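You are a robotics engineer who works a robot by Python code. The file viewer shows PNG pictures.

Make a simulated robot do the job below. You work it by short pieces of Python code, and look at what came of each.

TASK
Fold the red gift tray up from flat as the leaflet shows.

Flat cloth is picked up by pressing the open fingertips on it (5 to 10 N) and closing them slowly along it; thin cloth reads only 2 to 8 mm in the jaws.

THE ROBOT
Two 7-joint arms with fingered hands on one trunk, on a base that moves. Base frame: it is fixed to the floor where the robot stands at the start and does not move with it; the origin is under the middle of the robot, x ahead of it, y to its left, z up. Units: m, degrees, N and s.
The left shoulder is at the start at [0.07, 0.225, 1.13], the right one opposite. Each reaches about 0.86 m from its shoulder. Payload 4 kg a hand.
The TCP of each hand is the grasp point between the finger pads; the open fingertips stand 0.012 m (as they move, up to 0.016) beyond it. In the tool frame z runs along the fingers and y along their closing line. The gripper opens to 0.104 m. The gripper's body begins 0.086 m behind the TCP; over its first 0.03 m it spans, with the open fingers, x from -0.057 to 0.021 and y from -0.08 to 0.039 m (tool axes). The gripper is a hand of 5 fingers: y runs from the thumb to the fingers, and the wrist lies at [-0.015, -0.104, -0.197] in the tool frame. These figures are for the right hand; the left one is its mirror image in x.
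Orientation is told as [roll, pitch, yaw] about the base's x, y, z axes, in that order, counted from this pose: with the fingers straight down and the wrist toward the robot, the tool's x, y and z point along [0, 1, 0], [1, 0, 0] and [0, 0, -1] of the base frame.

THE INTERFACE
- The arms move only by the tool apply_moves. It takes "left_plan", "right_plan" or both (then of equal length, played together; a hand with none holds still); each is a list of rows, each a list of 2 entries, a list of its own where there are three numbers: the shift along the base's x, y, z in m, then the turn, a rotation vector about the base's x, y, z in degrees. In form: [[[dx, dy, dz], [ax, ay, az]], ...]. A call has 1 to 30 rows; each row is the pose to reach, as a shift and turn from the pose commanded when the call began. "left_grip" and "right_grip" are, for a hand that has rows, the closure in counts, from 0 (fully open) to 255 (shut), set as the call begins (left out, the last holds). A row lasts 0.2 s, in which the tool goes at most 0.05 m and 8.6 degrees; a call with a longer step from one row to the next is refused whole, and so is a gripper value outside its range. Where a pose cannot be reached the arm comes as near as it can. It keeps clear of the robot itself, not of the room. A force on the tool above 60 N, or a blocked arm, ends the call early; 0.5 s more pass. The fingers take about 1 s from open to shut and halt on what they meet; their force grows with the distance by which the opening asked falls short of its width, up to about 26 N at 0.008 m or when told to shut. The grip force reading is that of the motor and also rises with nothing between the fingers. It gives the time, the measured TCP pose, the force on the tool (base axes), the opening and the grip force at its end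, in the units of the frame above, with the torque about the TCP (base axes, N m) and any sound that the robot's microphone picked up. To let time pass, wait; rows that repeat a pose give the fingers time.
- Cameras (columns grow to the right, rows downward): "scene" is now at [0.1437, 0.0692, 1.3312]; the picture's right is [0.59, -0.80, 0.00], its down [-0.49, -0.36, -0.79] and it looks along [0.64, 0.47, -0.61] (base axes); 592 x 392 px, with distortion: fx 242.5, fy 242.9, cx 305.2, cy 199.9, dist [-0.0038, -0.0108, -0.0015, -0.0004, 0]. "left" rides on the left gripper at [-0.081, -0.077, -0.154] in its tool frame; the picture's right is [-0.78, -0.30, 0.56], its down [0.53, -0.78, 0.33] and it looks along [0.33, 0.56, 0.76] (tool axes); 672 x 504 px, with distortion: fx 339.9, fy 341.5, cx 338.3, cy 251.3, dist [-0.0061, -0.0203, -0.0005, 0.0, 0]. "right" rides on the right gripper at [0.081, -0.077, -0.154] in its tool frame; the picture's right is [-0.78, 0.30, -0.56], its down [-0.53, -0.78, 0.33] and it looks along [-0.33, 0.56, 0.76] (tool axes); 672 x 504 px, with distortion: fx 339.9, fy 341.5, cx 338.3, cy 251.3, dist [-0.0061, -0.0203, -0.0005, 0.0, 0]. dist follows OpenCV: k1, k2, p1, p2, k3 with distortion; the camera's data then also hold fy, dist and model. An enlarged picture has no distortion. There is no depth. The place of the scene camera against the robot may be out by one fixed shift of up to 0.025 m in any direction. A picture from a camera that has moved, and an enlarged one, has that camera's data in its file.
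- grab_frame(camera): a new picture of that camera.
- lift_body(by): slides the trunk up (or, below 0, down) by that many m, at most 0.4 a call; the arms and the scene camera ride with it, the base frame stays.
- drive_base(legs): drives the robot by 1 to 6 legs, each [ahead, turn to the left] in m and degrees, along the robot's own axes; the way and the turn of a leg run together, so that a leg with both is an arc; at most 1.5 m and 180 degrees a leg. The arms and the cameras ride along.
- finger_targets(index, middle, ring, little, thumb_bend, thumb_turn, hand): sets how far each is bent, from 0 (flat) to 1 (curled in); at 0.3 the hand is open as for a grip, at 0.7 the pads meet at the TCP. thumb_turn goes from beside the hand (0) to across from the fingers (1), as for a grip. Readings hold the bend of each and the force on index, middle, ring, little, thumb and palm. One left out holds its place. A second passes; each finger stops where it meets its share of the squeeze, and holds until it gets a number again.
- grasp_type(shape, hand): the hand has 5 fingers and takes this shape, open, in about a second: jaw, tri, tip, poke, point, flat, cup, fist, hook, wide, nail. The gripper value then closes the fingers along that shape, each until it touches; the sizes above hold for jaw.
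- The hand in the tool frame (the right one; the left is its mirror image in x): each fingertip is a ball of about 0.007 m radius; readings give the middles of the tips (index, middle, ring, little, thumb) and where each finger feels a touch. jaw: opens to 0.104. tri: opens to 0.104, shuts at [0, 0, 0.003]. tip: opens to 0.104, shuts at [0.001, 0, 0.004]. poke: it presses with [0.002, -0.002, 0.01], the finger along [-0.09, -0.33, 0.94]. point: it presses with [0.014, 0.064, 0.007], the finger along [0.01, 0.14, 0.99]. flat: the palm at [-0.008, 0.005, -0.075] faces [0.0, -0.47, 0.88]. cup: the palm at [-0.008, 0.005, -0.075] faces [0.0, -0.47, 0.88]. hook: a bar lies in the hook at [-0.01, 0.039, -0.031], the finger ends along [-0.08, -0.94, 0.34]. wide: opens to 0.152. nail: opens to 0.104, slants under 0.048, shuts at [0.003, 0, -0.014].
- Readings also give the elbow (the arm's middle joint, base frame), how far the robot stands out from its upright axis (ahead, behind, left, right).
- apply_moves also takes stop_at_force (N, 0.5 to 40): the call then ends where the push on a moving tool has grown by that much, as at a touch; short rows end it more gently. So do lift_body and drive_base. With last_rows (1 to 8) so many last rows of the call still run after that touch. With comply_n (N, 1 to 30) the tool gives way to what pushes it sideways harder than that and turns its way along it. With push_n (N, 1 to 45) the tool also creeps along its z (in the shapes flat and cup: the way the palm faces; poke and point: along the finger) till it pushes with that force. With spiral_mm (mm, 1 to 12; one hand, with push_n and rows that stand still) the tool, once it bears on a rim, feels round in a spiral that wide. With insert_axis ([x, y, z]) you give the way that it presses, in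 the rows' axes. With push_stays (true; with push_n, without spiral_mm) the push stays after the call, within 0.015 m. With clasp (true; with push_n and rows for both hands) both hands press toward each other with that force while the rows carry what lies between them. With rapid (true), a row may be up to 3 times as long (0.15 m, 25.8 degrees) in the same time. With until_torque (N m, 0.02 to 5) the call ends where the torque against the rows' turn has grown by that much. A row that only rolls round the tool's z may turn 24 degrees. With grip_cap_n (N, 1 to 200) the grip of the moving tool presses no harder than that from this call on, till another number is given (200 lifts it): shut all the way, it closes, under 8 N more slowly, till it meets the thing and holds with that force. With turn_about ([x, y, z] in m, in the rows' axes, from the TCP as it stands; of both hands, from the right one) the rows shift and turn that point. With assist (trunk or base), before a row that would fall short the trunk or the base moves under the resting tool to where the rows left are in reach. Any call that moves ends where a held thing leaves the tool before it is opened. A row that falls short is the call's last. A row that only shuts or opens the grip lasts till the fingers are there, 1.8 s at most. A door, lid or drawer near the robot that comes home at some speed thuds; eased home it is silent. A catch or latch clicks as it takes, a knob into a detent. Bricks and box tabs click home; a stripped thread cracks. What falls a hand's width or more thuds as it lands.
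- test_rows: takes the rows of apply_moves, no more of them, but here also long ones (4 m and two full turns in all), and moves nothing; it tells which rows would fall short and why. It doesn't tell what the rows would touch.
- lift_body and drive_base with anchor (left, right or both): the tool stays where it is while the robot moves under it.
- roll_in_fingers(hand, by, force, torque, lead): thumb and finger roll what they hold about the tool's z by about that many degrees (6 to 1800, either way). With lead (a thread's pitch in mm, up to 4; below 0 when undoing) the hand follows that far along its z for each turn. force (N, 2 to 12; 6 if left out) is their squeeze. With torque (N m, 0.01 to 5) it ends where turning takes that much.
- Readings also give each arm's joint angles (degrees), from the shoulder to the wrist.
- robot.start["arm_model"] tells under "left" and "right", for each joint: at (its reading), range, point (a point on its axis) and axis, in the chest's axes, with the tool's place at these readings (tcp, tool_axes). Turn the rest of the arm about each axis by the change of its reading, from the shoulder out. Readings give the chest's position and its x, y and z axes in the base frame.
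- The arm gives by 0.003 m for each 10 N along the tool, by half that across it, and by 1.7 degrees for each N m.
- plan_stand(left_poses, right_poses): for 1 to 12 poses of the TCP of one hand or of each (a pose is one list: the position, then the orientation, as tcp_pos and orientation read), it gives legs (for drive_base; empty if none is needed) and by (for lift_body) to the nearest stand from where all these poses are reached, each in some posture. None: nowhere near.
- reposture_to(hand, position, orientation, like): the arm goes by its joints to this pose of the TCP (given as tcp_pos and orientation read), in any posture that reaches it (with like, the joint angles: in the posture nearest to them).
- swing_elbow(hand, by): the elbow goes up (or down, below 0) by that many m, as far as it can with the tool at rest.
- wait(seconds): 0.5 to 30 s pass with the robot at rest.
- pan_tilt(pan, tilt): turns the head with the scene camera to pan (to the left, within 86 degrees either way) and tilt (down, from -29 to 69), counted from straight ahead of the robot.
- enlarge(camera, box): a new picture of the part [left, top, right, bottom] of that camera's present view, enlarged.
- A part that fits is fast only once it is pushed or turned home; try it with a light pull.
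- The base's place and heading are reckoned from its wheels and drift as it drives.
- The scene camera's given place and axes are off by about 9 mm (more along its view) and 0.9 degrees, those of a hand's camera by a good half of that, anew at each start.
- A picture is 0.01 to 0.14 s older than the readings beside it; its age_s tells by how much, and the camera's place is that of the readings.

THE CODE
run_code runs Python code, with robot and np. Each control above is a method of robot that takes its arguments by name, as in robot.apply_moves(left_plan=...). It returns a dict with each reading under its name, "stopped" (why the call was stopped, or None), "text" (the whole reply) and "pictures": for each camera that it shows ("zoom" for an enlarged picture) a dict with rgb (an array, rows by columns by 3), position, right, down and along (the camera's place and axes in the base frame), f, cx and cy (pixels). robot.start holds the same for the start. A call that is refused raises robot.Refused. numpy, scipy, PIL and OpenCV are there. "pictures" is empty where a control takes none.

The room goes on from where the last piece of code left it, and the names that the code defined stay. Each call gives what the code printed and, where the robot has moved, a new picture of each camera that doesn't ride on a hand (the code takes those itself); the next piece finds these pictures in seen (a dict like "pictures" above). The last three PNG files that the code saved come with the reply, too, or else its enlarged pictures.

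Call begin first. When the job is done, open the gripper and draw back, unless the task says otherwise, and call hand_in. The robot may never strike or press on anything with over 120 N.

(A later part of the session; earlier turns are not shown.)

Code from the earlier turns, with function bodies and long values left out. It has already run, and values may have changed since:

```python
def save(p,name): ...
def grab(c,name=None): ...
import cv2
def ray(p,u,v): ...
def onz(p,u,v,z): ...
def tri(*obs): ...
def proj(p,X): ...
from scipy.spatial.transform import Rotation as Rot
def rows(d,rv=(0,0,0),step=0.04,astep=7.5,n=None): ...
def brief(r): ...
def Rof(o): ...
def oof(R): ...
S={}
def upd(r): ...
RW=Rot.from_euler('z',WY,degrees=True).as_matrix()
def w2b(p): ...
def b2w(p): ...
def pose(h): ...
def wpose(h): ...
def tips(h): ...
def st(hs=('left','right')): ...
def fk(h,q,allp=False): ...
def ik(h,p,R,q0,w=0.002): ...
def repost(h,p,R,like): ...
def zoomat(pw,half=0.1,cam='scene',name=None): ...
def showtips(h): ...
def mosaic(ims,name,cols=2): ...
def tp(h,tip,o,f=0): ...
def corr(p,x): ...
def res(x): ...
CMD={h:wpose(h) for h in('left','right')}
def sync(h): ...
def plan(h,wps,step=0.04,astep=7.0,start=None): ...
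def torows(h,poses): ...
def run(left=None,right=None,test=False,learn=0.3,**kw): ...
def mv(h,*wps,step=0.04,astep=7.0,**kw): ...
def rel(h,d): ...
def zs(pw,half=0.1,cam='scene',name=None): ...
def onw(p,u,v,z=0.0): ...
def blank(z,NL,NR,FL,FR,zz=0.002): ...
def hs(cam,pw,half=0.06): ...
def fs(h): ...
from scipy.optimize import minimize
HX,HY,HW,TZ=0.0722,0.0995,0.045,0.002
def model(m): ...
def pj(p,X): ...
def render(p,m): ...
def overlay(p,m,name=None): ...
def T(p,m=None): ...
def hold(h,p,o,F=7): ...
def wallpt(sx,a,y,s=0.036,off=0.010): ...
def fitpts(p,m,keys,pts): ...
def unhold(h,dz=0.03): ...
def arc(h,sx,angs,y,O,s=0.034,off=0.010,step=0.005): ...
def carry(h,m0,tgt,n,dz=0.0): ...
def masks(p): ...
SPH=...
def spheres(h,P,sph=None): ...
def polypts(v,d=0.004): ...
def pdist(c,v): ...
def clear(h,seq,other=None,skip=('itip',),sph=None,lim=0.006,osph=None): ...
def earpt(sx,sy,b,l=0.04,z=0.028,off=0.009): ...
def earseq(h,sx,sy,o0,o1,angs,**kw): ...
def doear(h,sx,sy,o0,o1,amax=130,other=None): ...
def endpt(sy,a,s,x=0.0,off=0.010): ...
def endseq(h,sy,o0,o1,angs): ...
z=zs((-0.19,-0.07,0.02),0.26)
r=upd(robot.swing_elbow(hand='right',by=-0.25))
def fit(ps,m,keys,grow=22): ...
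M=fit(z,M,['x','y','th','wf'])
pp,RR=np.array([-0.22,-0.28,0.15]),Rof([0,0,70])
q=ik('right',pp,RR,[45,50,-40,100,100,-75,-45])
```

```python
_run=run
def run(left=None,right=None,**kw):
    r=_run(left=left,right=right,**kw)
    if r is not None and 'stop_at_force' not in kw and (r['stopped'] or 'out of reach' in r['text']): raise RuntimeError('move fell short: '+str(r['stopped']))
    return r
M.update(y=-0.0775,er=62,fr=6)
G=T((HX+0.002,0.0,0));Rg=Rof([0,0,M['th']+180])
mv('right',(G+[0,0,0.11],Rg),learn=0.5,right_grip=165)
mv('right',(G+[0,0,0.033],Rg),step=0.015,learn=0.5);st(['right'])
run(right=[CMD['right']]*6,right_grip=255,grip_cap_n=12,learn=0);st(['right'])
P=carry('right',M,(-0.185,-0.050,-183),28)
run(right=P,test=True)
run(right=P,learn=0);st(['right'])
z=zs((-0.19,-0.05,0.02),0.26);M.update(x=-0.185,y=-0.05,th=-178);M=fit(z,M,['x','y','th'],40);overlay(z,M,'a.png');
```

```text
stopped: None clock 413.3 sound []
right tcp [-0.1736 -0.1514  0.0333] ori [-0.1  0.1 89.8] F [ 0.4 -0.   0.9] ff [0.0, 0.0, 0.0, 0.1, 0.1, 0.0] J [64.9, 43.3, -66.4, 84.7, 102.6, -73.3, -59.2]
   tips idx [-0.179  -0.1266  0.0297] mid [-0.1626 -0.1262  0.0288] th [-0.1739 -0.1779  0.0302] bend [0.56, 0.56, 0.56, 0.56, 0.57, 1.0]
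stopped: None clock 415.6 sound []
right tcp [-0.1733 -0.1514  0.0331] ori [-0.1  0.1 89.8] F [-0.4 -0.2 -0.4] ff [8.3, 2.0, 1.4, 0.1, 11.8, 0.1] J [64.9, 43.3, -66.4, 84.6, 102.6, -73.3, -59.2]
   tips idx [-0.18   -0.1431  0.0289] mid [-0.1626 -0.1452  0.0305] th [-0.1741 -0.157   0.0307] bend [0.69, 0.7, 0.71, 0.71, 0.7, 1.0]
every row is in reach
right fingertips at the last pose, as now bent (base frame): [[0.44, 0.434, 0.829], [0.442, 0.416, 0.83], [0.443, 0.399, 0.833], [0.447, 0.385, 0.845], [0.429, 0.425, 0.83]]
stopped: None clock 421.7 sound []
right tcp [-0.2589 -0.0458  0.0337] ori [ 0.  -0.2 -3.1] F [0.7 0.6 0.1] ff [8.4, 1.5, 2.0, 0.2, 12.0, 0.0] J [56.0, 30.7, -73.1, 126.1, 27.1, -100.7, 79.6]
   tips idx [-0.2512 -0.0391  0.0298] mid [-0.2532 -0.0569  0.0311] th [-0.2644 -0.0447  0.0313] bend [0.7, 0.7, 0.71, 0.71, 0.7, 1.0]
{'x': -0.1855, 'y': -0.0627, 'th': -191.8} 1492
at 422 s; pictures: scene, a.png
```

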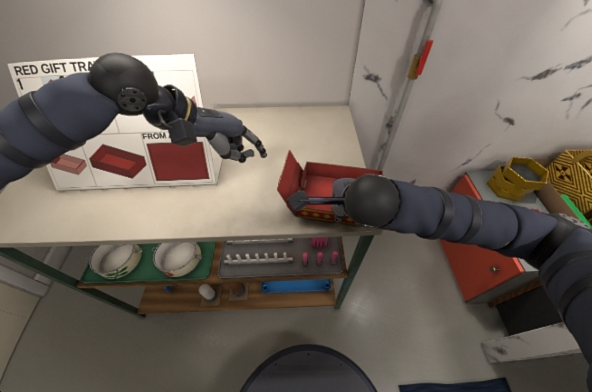

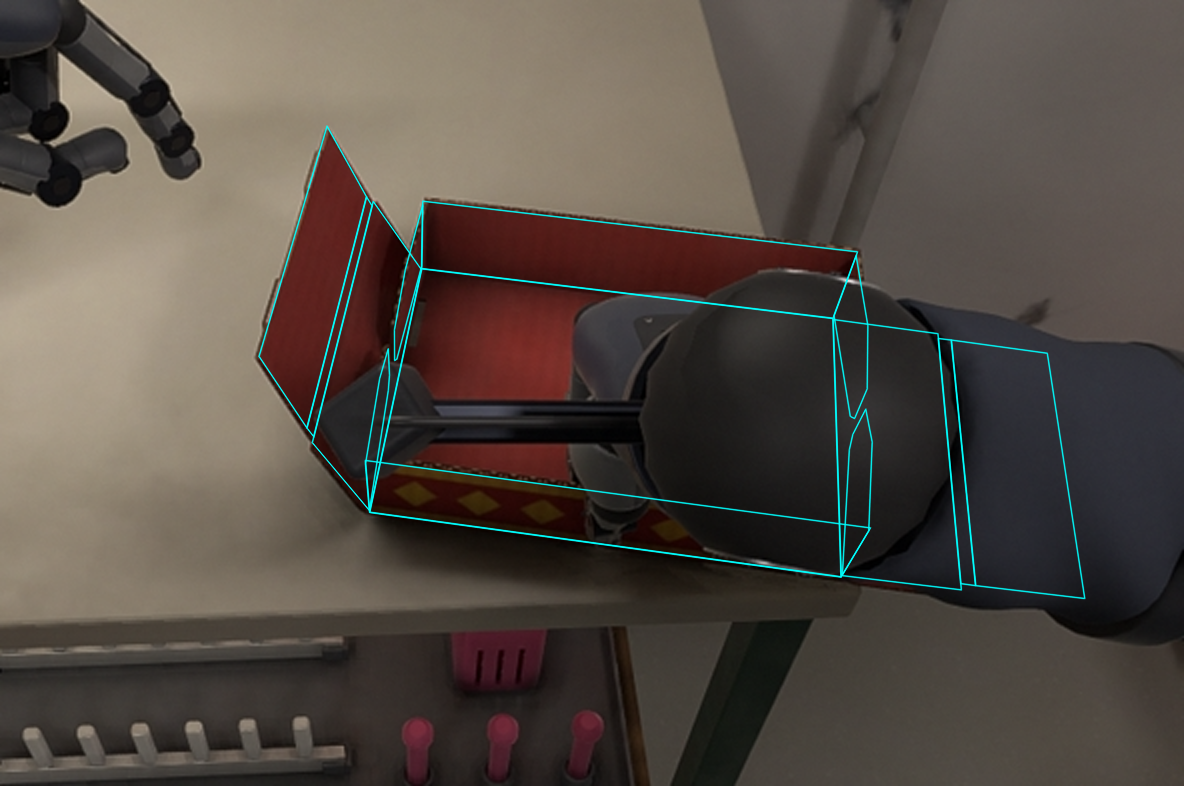

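```python
run(right=carry('right',M,(-0.180,-0.049,-180),6),learn=0)
run(right=[CMD['right']]*4,right_grip=170,learn=0)
mv('right',rel('right',(0,0,0.09)),step=0.02,learn=0.5)
mv('right',(np.array([-0.24,-0.30,0.14]),Rof([0,-10,60])),learn=0.5)
upd(robot.grasp_type(shape='point',hand='right'));upd(robot.wait(seconds=1))
z=zs((-0.18,-0.06,0.02),0.24);M.update(x=-0.18,y=-0.049,th=-180);M=fit(z,M,['x','y','th','er','wn']);overlay(z,M,'a.png');st()
```

```text
{'x': -0.1809, 'y': -0.0535, 'th': -182.8, 'er': 61.5, 'wn': 85.7} 711
stopped: None clock 431.8 sound []
left tcp [-0.1937  0.171   0.1379] ori [  0.    0.7 -50.3] F [-0.4  0.1 -0.2] ff [0.0, 0.0, 0.1, 0.0, 0.0, 0.0] J [77.3, 56.2, -70.8, 114.5, 81.0, -64.8, 10.0]
   tips idx [-0.1647  0.1147  0.1372] mid [-0.1899  0.1831  0.1951] th [-0.1873  0.1348  0.1645] bend [0.29, 1.0, 1.0, 1.0, 0.98, 0.87]
right tcp [-0.2394 -0.3031  0.1387] ori [  0.  -10.3  60. ] F [ 1.3 -0.1  0.6] ff [0.0, 0.0, 0.0, 0.1, 0.0, 0.1] J [50.9, 78.5, -45.9, 104.1, 116.8, -61.8, -46.6]
   tips idx [-0.2209 -0.2425  0.1502] mid [-0.2395 -0.3229  0.1934] th [-0.2423 -0.2712  0.1705] bend [0.29, 1.0, 1.0, 1.0, 0.98, 0.87]
at 432 s; pictures: scene, a.png
```

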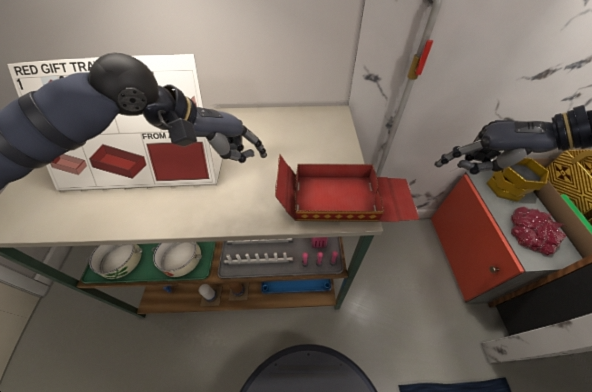

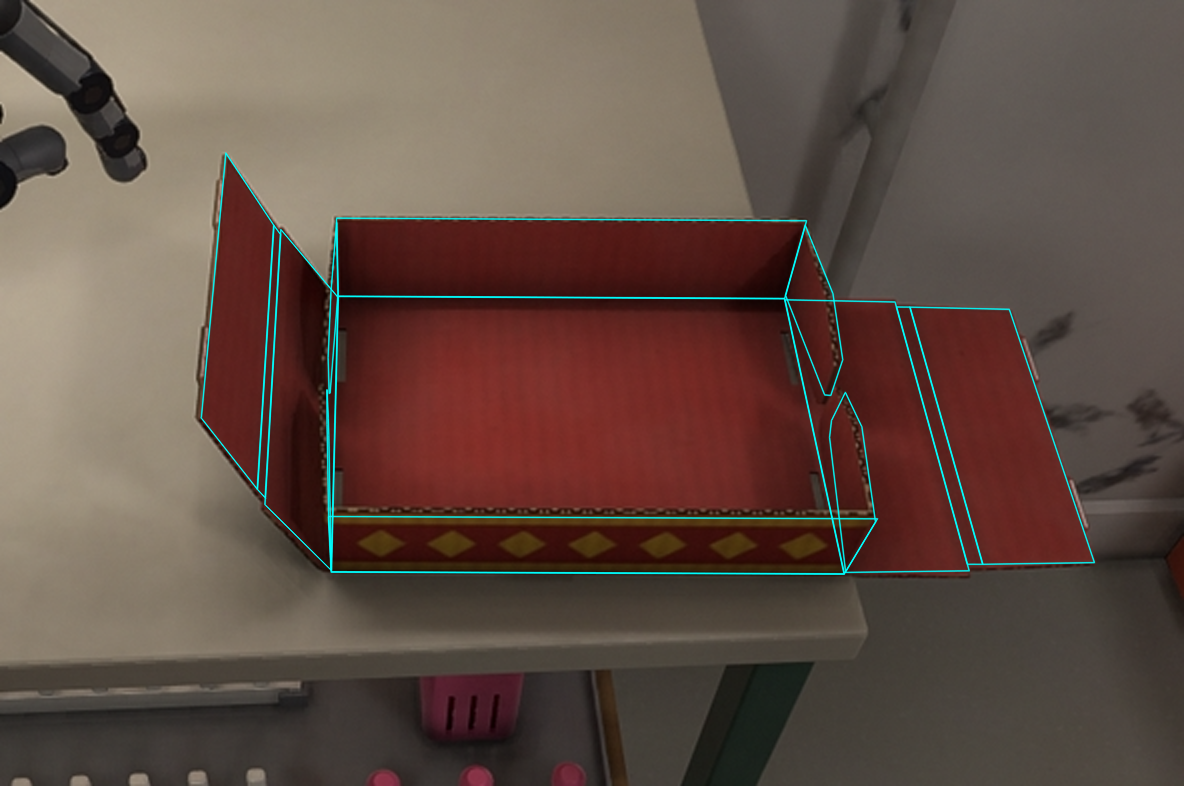

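```python
M=dict(x=M['x'],y=M['y'],th=M['th']+180,wn=87,wf=88,enl=88,efl=88,enr=87,efr=85,el=62,fl=6,er=0,fr=0)
OL=[0,12,-50];HL=tp('left',T((0.0,-0.005,0.009)),OL);clear('left',[(HL,M)],lim=0.012)
sq=endseq('right',-1,[0,-60,52],[0,-42,60],list(range(-10,96,5)));clear('right',sq,HL)
P0=sq[0][0];pre=[(P0[0]+[-0.02,-0.05,0.12],P0[1]),(P0[0]+[-0.02,-0.04,-0.003],P0[1])]
run(right=plan('right',pre+[sq[k][0] for k in (0,8,12,16,-1)],0.2,25),test=True)
```

```text
left close: {}
right close: {('iDIP', 'fr'): (-0.0051, 2), ('iPIP', 'fr'): (0.0036, 2)}
every row is in reach
right fingertips at the last pose, as now bent (base frame): [[0.534, 0.338, 0.839], [0.536, 0.245, 0.835], [0.549, 0.235, 0.837], [0.56, 0.23, 0.84], [0.52, 0.298, 0.838]]
at 432 s; pictures: scene
```

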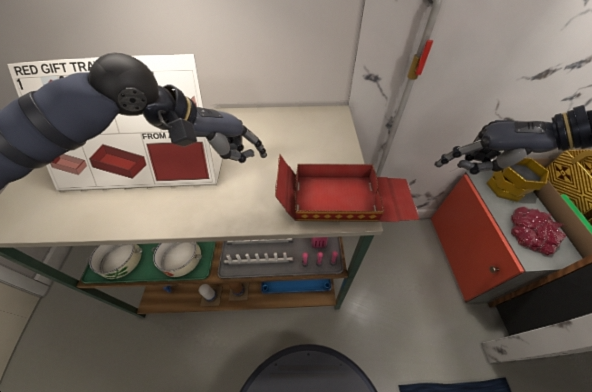

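```python
OL=[0,12,-50];HP=(0.005,0.02,0)
clear('left',[(tp('left',T(np.array(HP)+[0,0,zz]),OL),M) for zz in(0.009,0.03,0.06,0.1)],lim=0.012)
mv('left',tp('left',T(np.array(HP)+[0,0.08,0.14]),OL),tp('left',T(np.array(HP)+[0,0,0.12]),OL),learn=0.5)
hold('left',T(HP),OL,11)
mv('right',*pre,learn=0.5);mv('right',P0,step=0.012,learn=0.4);st()
mv('right',*[s[0] for s in sq[1:10]],step=0.006,learn=0);print(fs('right'),S['right_finger forces'])
za=zs(T((0,-0.12,0.02)),0.14)
mv('right',*[s[0] for s in sq[10:19]],step=0.005,learn=0);print(fs('right'),S['right_finger forces'])
OE=[0,-42,60]
for a in (88,93,98):
    mv('right',tp('right',endpt(-1,a,0.037),OE),step=0.003,learn=0);print(a,fs('right'),S['right_finger forces'][0],tips('right')[0])
    if S['right_finger forces'][0]>2.8: break
z=zs(T((0,-0.1,0.03)),0.14)
mosaic([grab('left')['rgb'],grab('right')['rgb'],za['rgb'],z['rgb']],'a.png')
```

```text
left close: {}
stopped: None clock 442.8 sound []
left tcp [-0.2014  0.0196  0.0202] ori [ -0.2  10.1 -50. ] F [-0.2  2.7 12.8] ff [12.1, 0.1, 0.0, 0.0, 0.0, 0.0] J [72.1, 26.8, -82.6, 100.3, 62.6, -67.7, 27.0]
   tips idx [-0.1725 -0.0371  0.0091] mid [-0.1915  0.0246  0.0777] th [-0.1922 -0.0195  0.0413] bend [0.28, 1.0, 1.0, 1.0, 0.98, 0.87]
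right tcp [-0.1973 -0.262  -0.0777] ori [  0.  -59.9  52. ] F [-0.   0.3  0.2] ff [0.0, 0.0, 0.1, 0.0, 0.0, 0.0] J [7.0, 31.5, -3.4, 63.5, 137.8, -69.4, -111.3]
   tips idx [-0.1892 -0.2286 -0.0232] mid [-0.2221 -0.3096 -0.0553] th [-0.2162 -0.2563 -0.0371] bend [0.29, 1.0, 1.0, 1.0, 0.98, 0.87]
[ 0.   0.1 -1.7] [1.0, 0.0, 0.0, 0.0, 0.0, 0.0]
[ 0.6 -1.7 -0.7] [1.7, 0.1, 0.0, 0.0, 0.1, 0.1]
88 [-1.5 -4.9 -1.1] 4.5 [-0.186  -0.1633  0.0425]
at 451 s; pictures: scene, a.png
```

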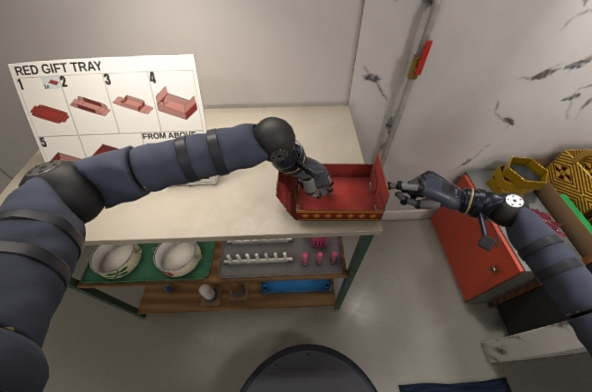

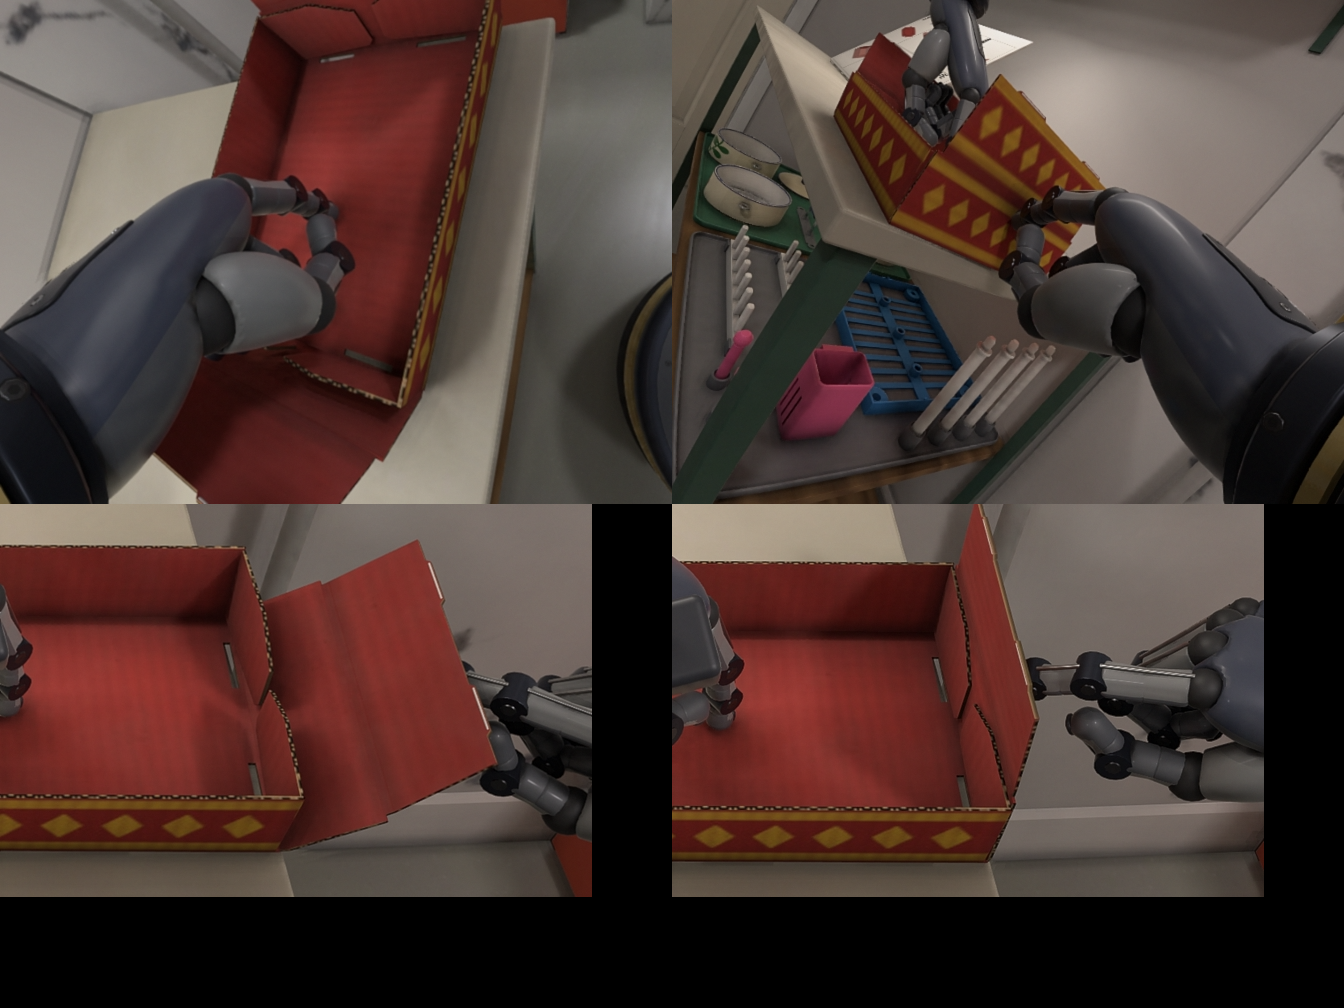

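```python
def E(sy,u,z,x=0.0): return T((x,sy*(HY-u),z))
def flapuz(ph,l=0.033,off=0.010,H=(0.001,0.051)):
    a=np.radians(ph);return H[0]+l*np.sin(a)-off*np.cos(a),H[1]+l*np.cos(a)+off*np.sin(a)
def flapseq(h,sy,o0,o1,phs):
    k='l' if sy>0 else 'r';out=[]
    for ph in phs:
        f=np.interp(ph,[20,110],[0,1]);out.append((tp(h,E(sy,*flapuz(ph)),np.array(o0)*(1-f)+np.array(o1)*f),dict(M,**{'e'+k:90,'f'+k:ph})))
    return out
M.update(er=90,fr=5)
sq=flapseq('right',-1,[0,-42,65],[0,-8,75],list(range(0,121,6)));clear('right',sq,CMD['left'])
mv('right',tp('right',E(-1,-0.013,0.045),OE),tp('right',E(-1,-0.012,0.078),OE),step=0.006,learn=0)
for grp in (sq[0:6],sq[6:11],sq[11:16]):
    mv('right',*[s[0] for s in grp],step=0.005,learn=0);print(grp[-1][1]['fr'],fs('right'),S['right_finger forces'])
z=zs(T((0,-0.09,0.03)),0.12)
mosaic([grab('left')['rgb'],grab('right')['rgb'],z['rgb']],'a.png')
```

```text
right close: {('ttip', 'sr'): (0.0028, 20), ('ttip', 'fr'): (0.0028, 20), ('ttip', 'er'): (0.0054, 20)}
30 [ 0.  -1.   1.3] [1.5, 0.1, 0.0, 0.1, 0.0, 0.0]
60 [ 0.5 -0.9  0.1] [1.5, 0.0, 0.0, 0.1, 0.1, 0.1]
90 [-0.3  0.1  1.5] [1.2, 0.0, 0.0, 0.0, 0.0, 0.0]
at 459 s; pictures: scene, a.png
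```

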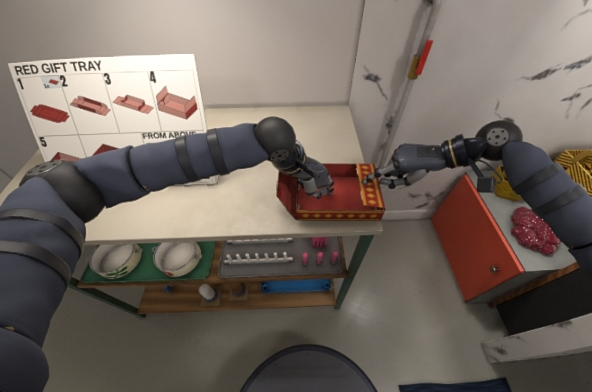

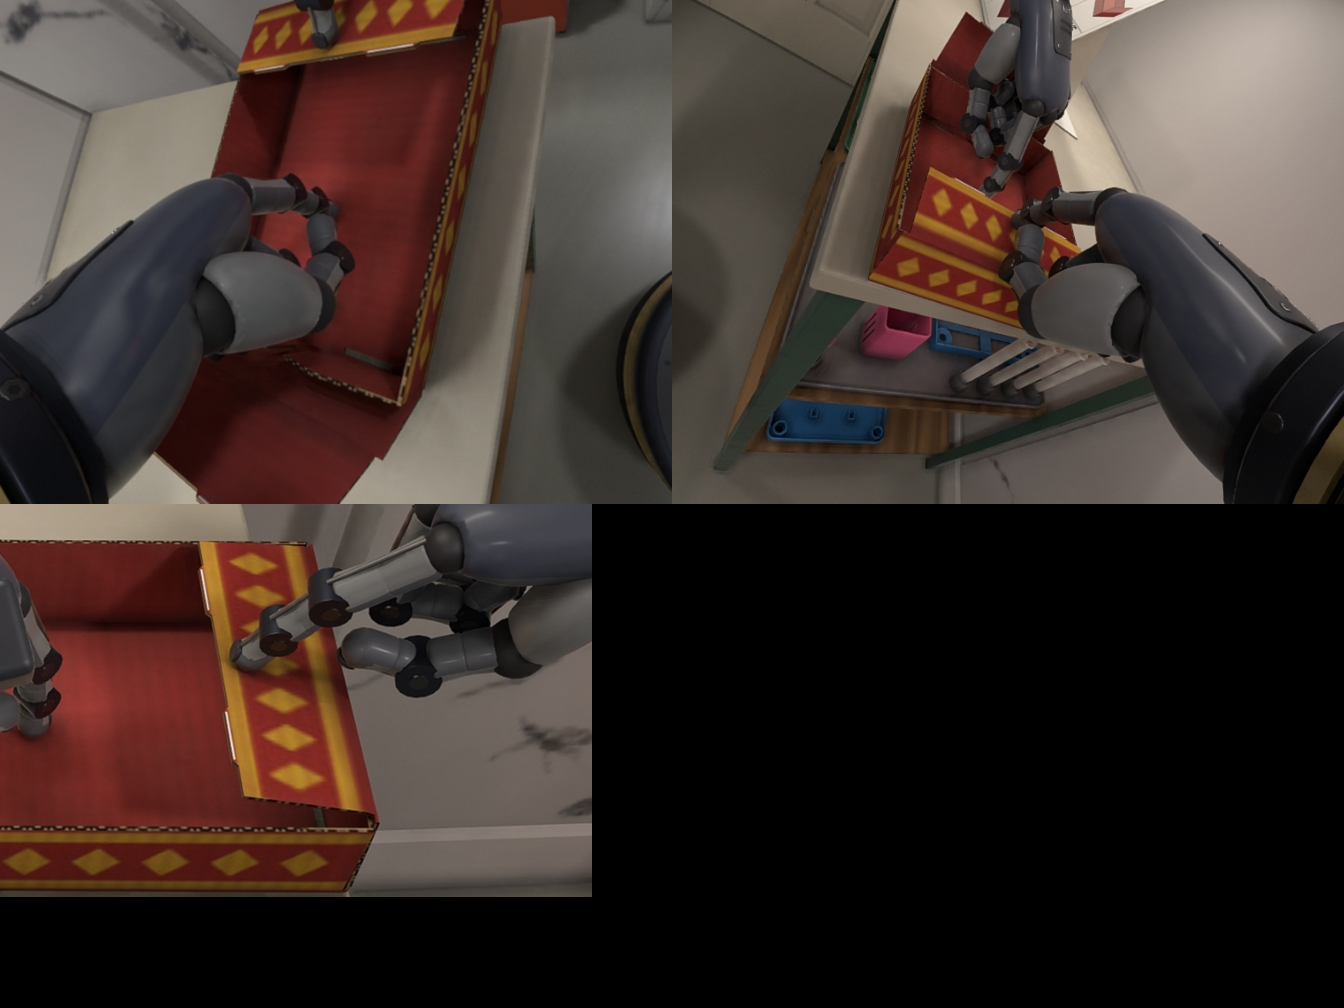

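```python
for grp in (sq[16:19],sq[19:]):
    mv('right',*[s[0] for s in grp],step=0.004,learn=0);print(grp[-1][1]['fr'],fs('right'),S['right_finger forces'],tips('right')[0])
z=zs(T((0,-0.09,0.03)),0.12)
mosaic([grab('left')['rgb'],grab('right')['rgb'],z['rgb']],'a.png')
```

```text
108 [-0.6 -0.2  1.6] [1.3, 0.1, 0.1, 0.0, 0.0, 0.0] [-0.1838 -0.116   0.0513]
120 [ 0.4 -0.   1.2] [1.3, 0.0, 0.1, 0.1, 0.0, 0.0] [-0.1855 -0.1161  0.0431]
at 461 s; pictures: scene, a.png
```

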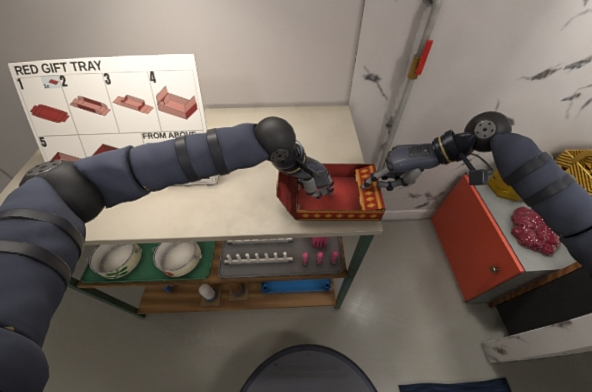

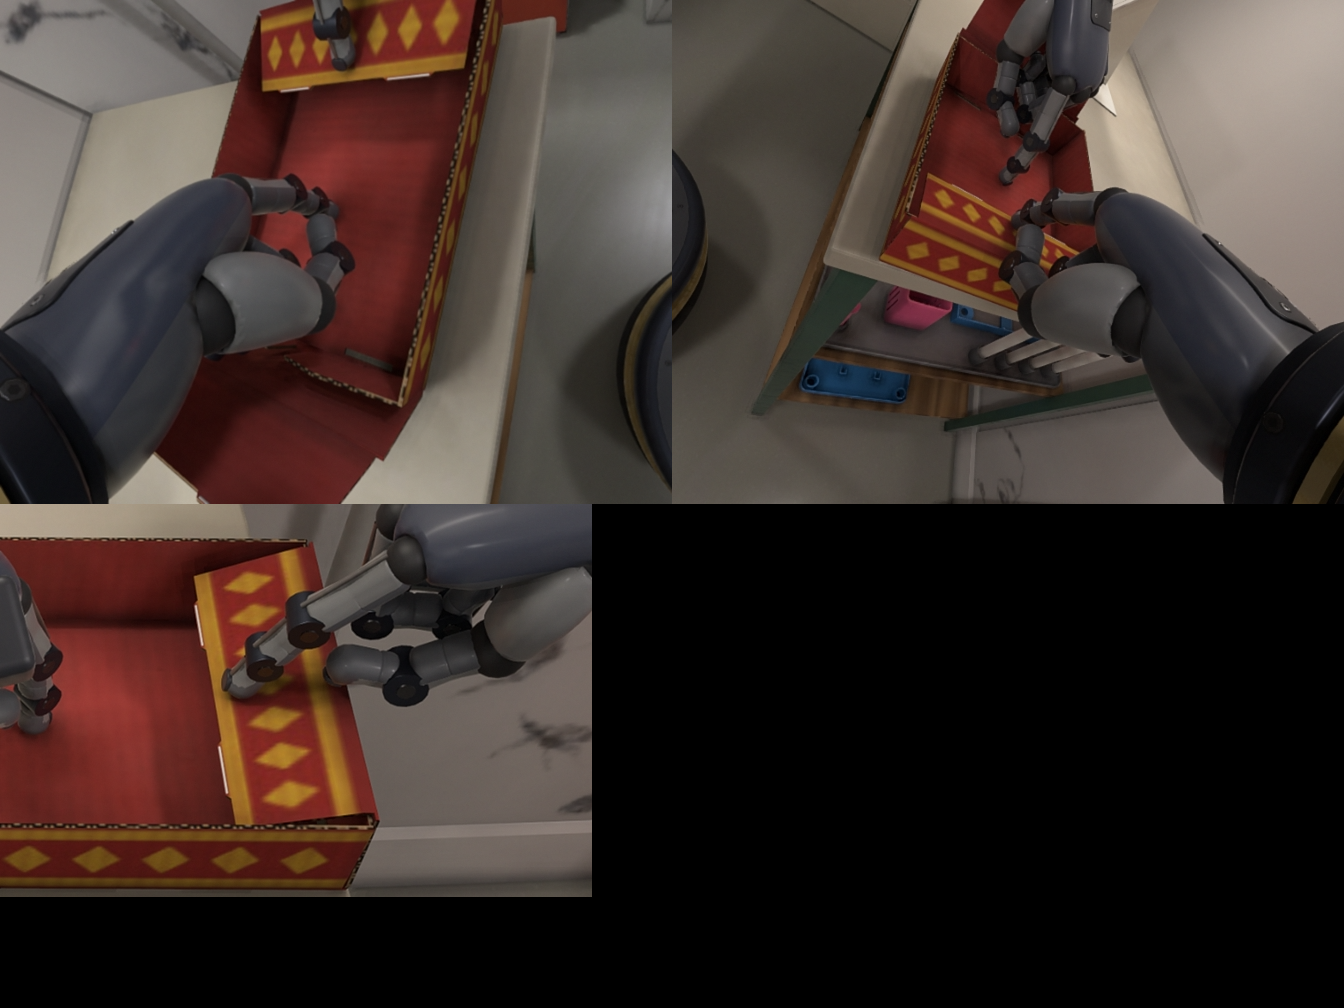

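```python
def Tinv(p,m=None):
    m=m or M
    return Rot.from_euler('z',-m['th'],degrees=True).apply(np.array(p,float)-[m['x'],m['y'],0])
def onX(p,u,v,X,sy=-1):
    o,w=ray(p,u,v);o=Tinv(b2w(o));w=Rot.from_euler('z',-M['th'],degrees=True).apply(w@RW)
    q=o+w*(X-o[0])/w[0];return np.round([HY-sy*q[1],q[2]],4)
zz=zs(T((-0.06,-0.085,0.035)),0.05,name='a.png')
print('free near',onX(z,236,320,-0.0665),'free far',onX(z,194,71,0.0665),'bottom near',onX(z,346,386,-0.0735),'wall top near',onX(z,372,322,-0.0735),'far top',onX(z,307,37,0.072))
print(Tinv(tips('right')[0]))
```

```text
free near [0.0468 0.038 ] free far [0.0454 0.035 ] bottom near [-0.0023  0.0031] wall top near [-0.0007  0.0472] far top [-0.0009  0.0503]
[-0.0015 -0.0628  0.0431]
at 461 s; pictures: a.png
```

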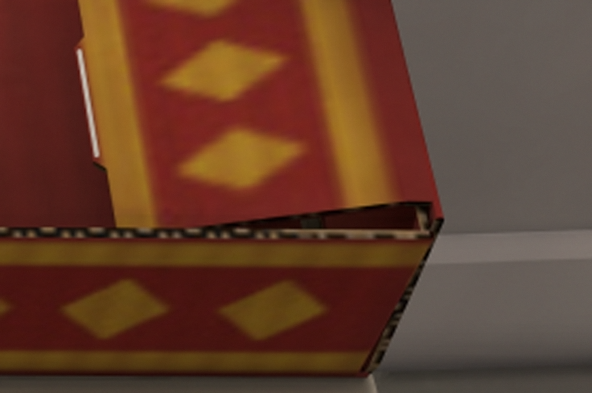

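```python
sq2=[(tp('right',E(-1,*flapuz(ph)),[0,np.interp(ph,[120,150],[-8,14]),75]),dict(M,er=90,fr=ph-7)) for ph in range(123,160,3)]
clear('right',sq2,CMD['left'])
ims=[]
for grp in (sq2[0:4],sq2[4:8]):
    mv('right',*[s[0] for s in grp],step=0.003,astep=3,learn=0);print(grp[-1][1]['fr']+7,fs('right'),S['right_finger forces'],Tinv(tips('right')[0]))
    ims.append(zs(T((0,-0.09,0.03)),0.12)['rgb'])
mosaic([grab('left')['rgb'],grab('right')['rgb']]+ims,'a.png')
```

```text
right close: {('ttip', 'er'): (-0.0021, 12), ('ttip', 'sr'): (-0.0025, 12), ('ttip', 'fr'): (-0.0015, 11), ('iDIP', 'fr'): (0.0029, 12)}
132 [-0.   1.8  0.5] [1.3, 0.0, 0.0, 0.0, 0.0, 0.1] [-0.0009 -0.0643  0.037 ]
144 [-0.4  1.1  1.8] [1.6, 0.0, 0.1, 0.0, 0.0, 0.1] [ 0.0005 -0.0663  0.0301]
at 464 s; pictures: scene, a.png
```

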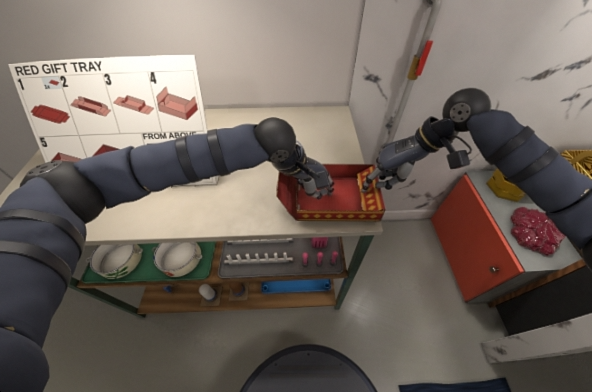

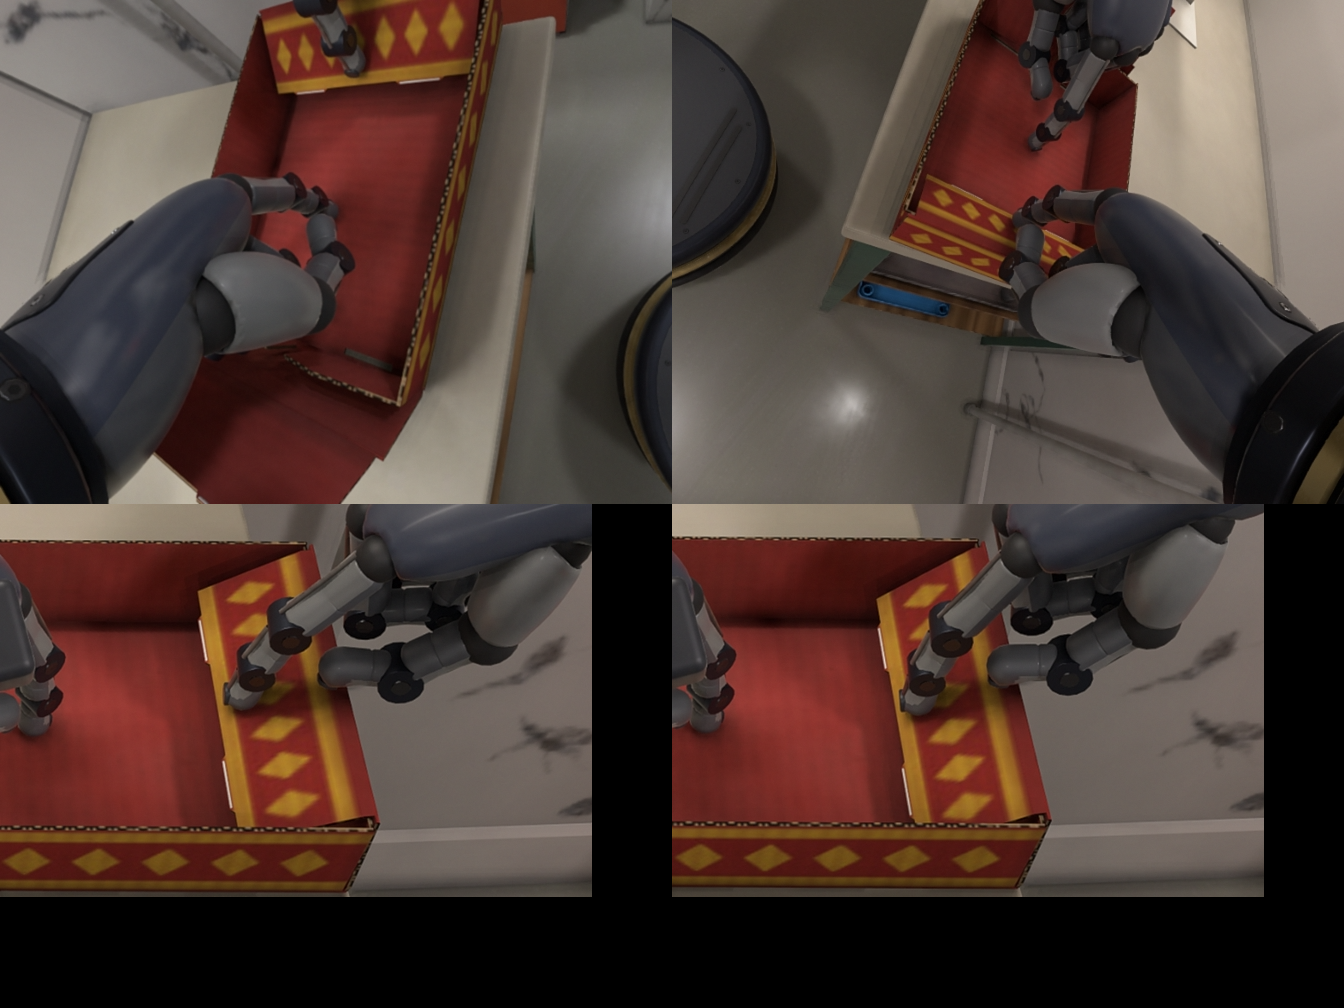

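```python
SPH['ttip']=(0.018,0.031,-0.027,.0085)
def minclear(h,P,m,other,skip=('itip',)):
    N,c,r=spheres(h,P);best=(9,)
    for pn,v in model(m).items():
        d=pdist(c,v)-r-0.002
        for n,x in zip(N,d):
            if n not in skip and x<best[0]: best=(round(float(x),4),n,pn)
    _,c2,r2=spheres('left' if h=='right' else 'right',other)
    return best,round(float((np.linalg.norm(c[:,None]-c2[None],axis=2)-r[:,None]-r2[None]).min()),3)
mm=dict(M,er=90,fr=180)
for o in ([0,25,75],[0,40,75],[-15,20,45],[-15,25,30],[-20,20,20],[-20,30,30],[-10,30,20],[-20,20,0]):
    P=tp('right',E(-1,0.016,0.018),o);print(o,minclear('right',P,mm,CMD['left']),ik('right',*P,S['right_joint angles'])[:3])
```

```text
[0, 25, 75] ((-0.0042, 'ttip', 'er'), 0.085) (array([ 82.,  44., -87.,  91.,  90., -77., -31.]), 0.0, 0.0)
[0, 40, 75] ((-0.0003, 'ttip', 'fr'), 0.076) (array([ 91.,  33., -99.,  86.,  90., -85., -25.]), 0.0, 0.0)
[-15, 20, 45] ((-0.0078, 'ttip', 'fr'), 0.074) (array([ 79.,  50., -86., 113.,  65., -74.,  10.]), 0.0, 0.0)
[-15, 25, 30] ((-0.0008, 'ttip', 'sr'), 0.026) (array([ 87.,  44., -95., 111.,  68., -80.,  28.]), 0.0, 0.0)
[-20, 20, 20] ((0.0028, 'ttip', 'fr'), 0.003) (array([ 88.,  43., -99., 116.,  60., -83.,  44.]), 0.0, 0.0)
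[-20, 30, 30] ((0.0026, 'ttip', 'fr'), 0.009) (array([  92.,   39., -101.,  108.,   71.,  -83.,   27.]), 0.0, 0.0)
[-10, 30, 20] ((0.0031, 'ttip', 'sr'), 0.02) (array([ 90.,  41., -98., 105.,  77., -82.,  37.]), 0.0, 0.0)
[-20, 20, 0] ((0.0057, 'iDIP', 'fr'), -0.032) (array([  95.,   36., -107.,  113.,   67.,  -87.,   68.]), 0.0, 0.0)
at 464 s; pictures: none, as the robot has not moved
```

```python
mv('right',*[tp('right',E(-1,*flapuz(ph)),[0,5,75]) for ph in range(138,80,-8)],step=0.005,astep=4,learn=0)
mv('right',rel('right',(0,0,0.03)),step=0.008,learn=0);mv('right',rel('right',(0,-0.09,0.03)),learn=0.5)
upd(robot.grasp_type(shape='jaw',hand='right'))
z=zs(T((0,-0.09,0.03)),0.12)
JAW={}
for g in (80,120,150,180,200,220,240):
    run(right=[CMD['right']]*2,right_grip=g);JAW[g]=np.array(S['right_fingertips']);print(g,S['right_opening'],JAW[g][[0,1,2,4]].tolist())
mosaic([grab('left')['rgb'],grab('right')['rgb'],z['rgb']],'a.png')
```

```text
80 0.0691 [[0.0062, 0.0418, 0.0042], [-0.0109, 0.0433, 0.0041], [-0.0274, 0.0427, -0.0001], [-0.0001, -0.0419, 0.0028]]
120 0.0547 [[0.0066, 0.0344, 0.0035], [-0.0105, 0.0347, 0.0038], [-0.0265, 0.0342, -0.001], [0.0007, -0.0354, 0.0025]]
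150 0.0422 [[0.0063, 0.0282, 0.0036], [-0.0114, 0.0282, 0.0034], [-0.0267, 0.029, 0.0003], [-0.0006, -0.0291, 0.0024]]
180 0.0304 [[0.0059, 0.0224, 0.004], [-0.011, 0.0211, 0.0037], [-0.0264, 0.0226, 0.0003], [-0.0008, -0.0233, 0.0028]]
200 0.0214 [[0.0061, 0.0179, 0.0033], [-0.0107, 0.0188, 0.0035], [-0.0267, 0.0188, -0.0011], [0.0005, -0.0187, 0.0036]]
220 0.014 [[0.0063, 0.0144, 0.0043], [-0.0107, 0.0138, 0.0038], [-0.027, 0.0142, 0.0004], [0.0005, -0.0145, 0.0032]]
240 0.0072 [[0.006, 0.0098, 0.0042], [-0.0113, 0.0105, 0.0039], [-0.027, 0.011, -0.0003], [0.0001, -0.0107, 0.0027]]
at 478 s; pictures: scene, a.png
```

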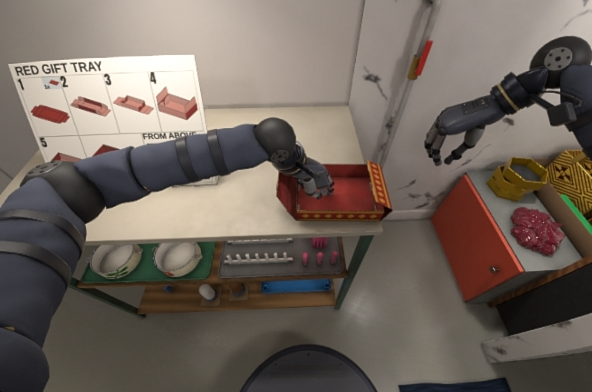

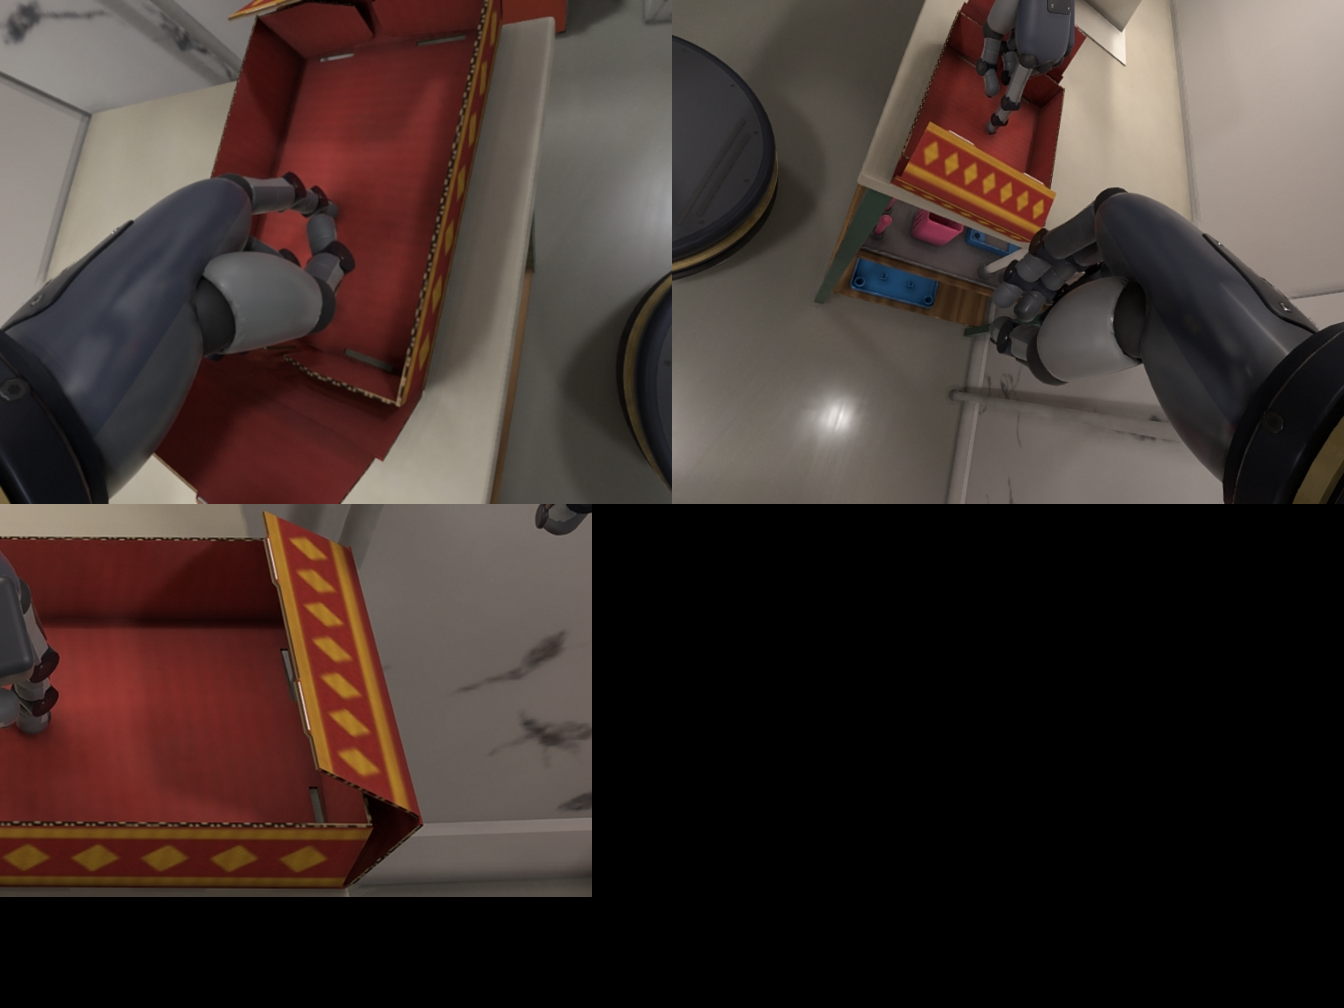

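```python
print('free near',onX(z,318,264,-0.0665),'crease near',onX(z,422,320,-0.072),'bottom',onX(z,345,384,-0.0735))
def hd(g): return 0.0597-g*0.000207
def jp(h,sy,u,z,pitch,g,x=0.008):
    R=Rof([0,pitch,M['th']-sy*90]);return (E(sy,u,z,x)-R@np.array([0,-hd(g),0.003]),R)
def uz(h,sy,f):
    q=Tinv(tips(h)[f]);return np.round([HY-sy*q[1],q[2]],4)
def rep(h,sy): print('thumb',uz(h,sy,4),'idx',uz(h,sy,0),'F',fs(h),'ff',S[h+'_finger forces'],'open',S[h+'_opening'])
g=180
w=[jp('right',-1,-0.05,0.075,-45,g),jp('right',-1,-0.040,0.048,-45,g),jp('right',-1,-0.031,0.036,-45,g),jp('right',-1,-0.0115,0.033,-42,g),jp('right',-1,-0.0115,0.027,0,g)]
run(right=plan('right',w,0.2,25),test=True)
mv('right',w[0],right_grip=g,learn=0.5);mv('right',w[1],step=0.008,learn=0.5);rep('right',-1)
mv('right',w[2],step=0.004,learn=0);rep('right',-1);za=zs(T((0,-0.09,0.03)),0.12)
mv('right',w[3],step=0.003,learn=0);rep('right',-1)
z=zs(T((0,-0.09,0.03)),0.12)
mosaic([grab('left')['rgb'],grab('right')['rgb'],za['rgb'],z['rgb']],'a.png')
```

```text
free near [0.0239 0.0731] crease near [-0.0201  0.0462] bottom [-0.002   0.0041]
every row is in reach
right fingertips at the last pose, as now bent (base frame): [[0.531, 0.363, 0.828], [0.548, 0.367, 0.828], [0.563, 0.372, 0.832], [0.578, 0.377, 0.844], [0.542, 0.345, 0.83]]
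thumb [-0.0414  0.0486] idx [-0.008   0.0795] F [-0.9  0.6 -0.3] ff [0.0, 0.0, 0.0, 0.0, 0.1, 0.0] open 0.0313
thumb [-0.0321  0.0357] idx [0.0012 0.0666] F [ 0.2 -0.1 -0.1] ff [0.0, 0.3, 0.0, 0.0, 0.1, 0.0] open 0.0313
thumb [-0.0116  0.0341] idx [0.023  0.0629] F [ 0.6 -0.2  0.2] ff [0.0, 0.1, 0.0, 0.1, 0.9, 0.0] open 0.0314
at 485 s; pictures: scene, a.png
```

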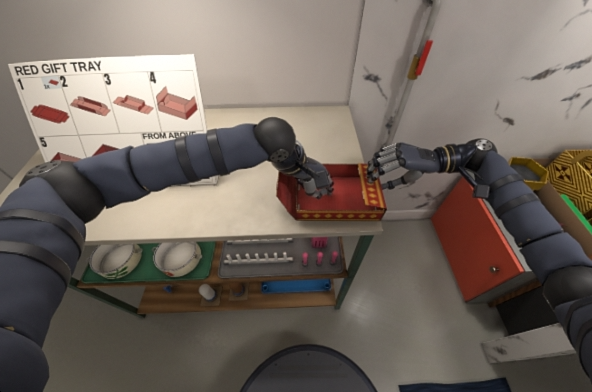

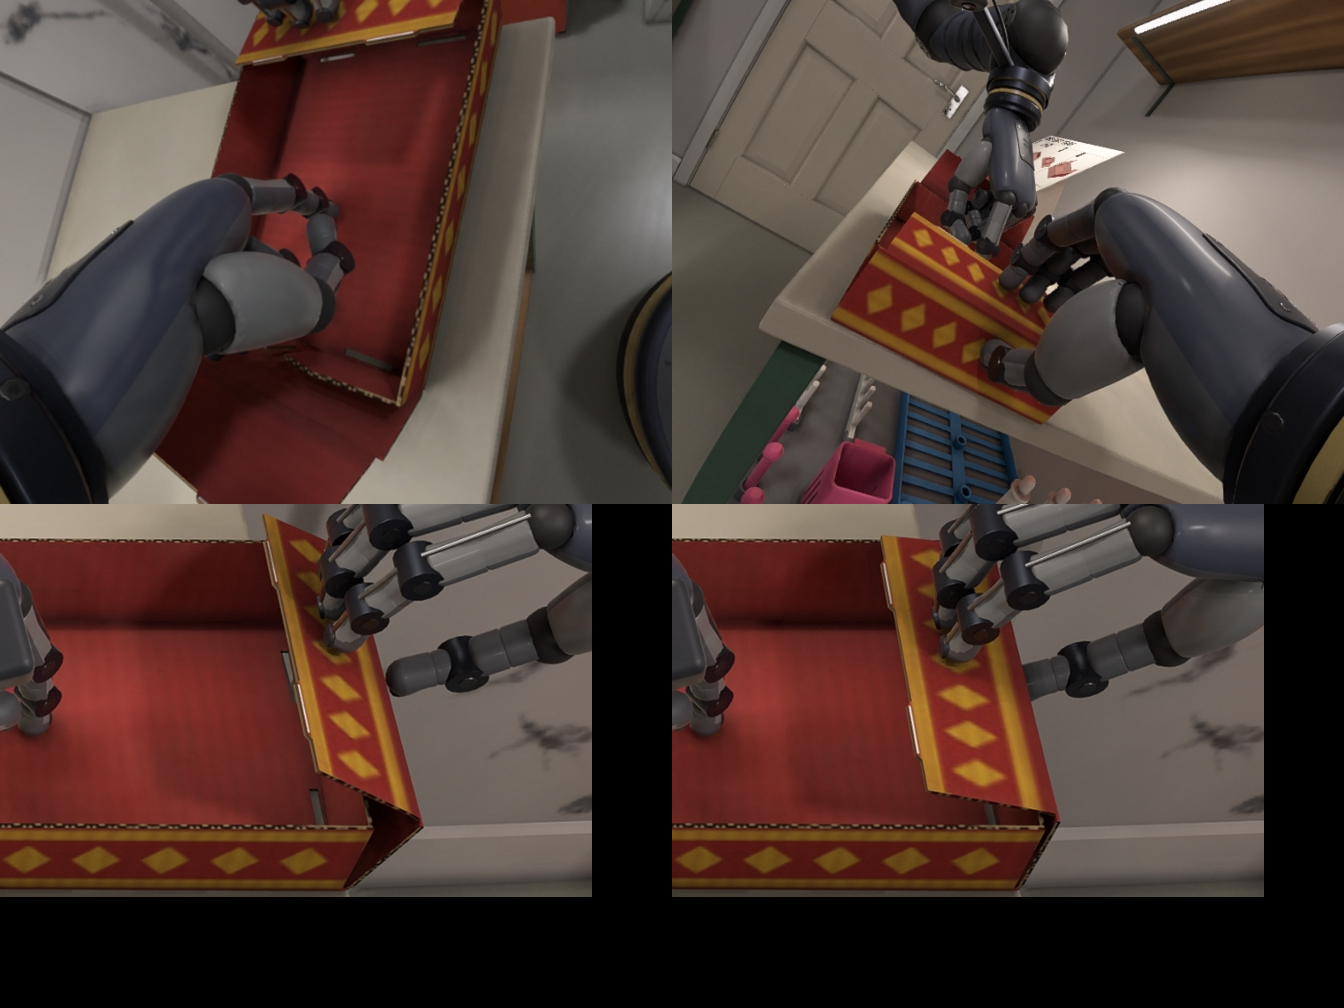

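```python
ims=[]
for pch,zt in ((-38,0.032),(-25,0.031),(-12,0.029),(0,0.028)):
    mv('right',jp('right',-1,-0.009,zt,pch,g),step=0.003,astep=3,learn=0);print(pch,end=' ');rep('right',-1)
    if pch in(-25,0): ims.append(zs(T((0,-0.09,0.03)),0.12)['rgb'])
mosaic([grab('left')['rgb'],grab('right')['rgb']]+ims,'a.png')
```

```text
-38 thumb [-0.0107  0.032 ] idx [0.0265 0.0594] F [ 0.1 -1.3 -0.4] ff [0.0, 0.4, 0.0, 0.0, 0.9, 0.0] open 0.0309
-25 thumb [-0.01    0.0325] idx [0.0311 0.0508] F [ 0.2 -0.8  0.7] ff [0.1, 0.7, 0.0, 0.0, 0.4, 0.1] open 0.0305
-12 thumb [-0.0109  0.0297] idx [0.0349 0.0382] F [-0.5 -0.3  1.4] ff [0.0, 0.8, 0.1, 0.1, 0.3, 0.0] open 0.0307
0 thumb [-0.0107  0.0293] idx [0.0358 0.028 ] F [-0.3 -1.   0.8] ff [0.0, 1.4, 0.0, 0.1, 0.6, 0.0] open 0.0305
at 490 s; pictures: scene, a.png
```

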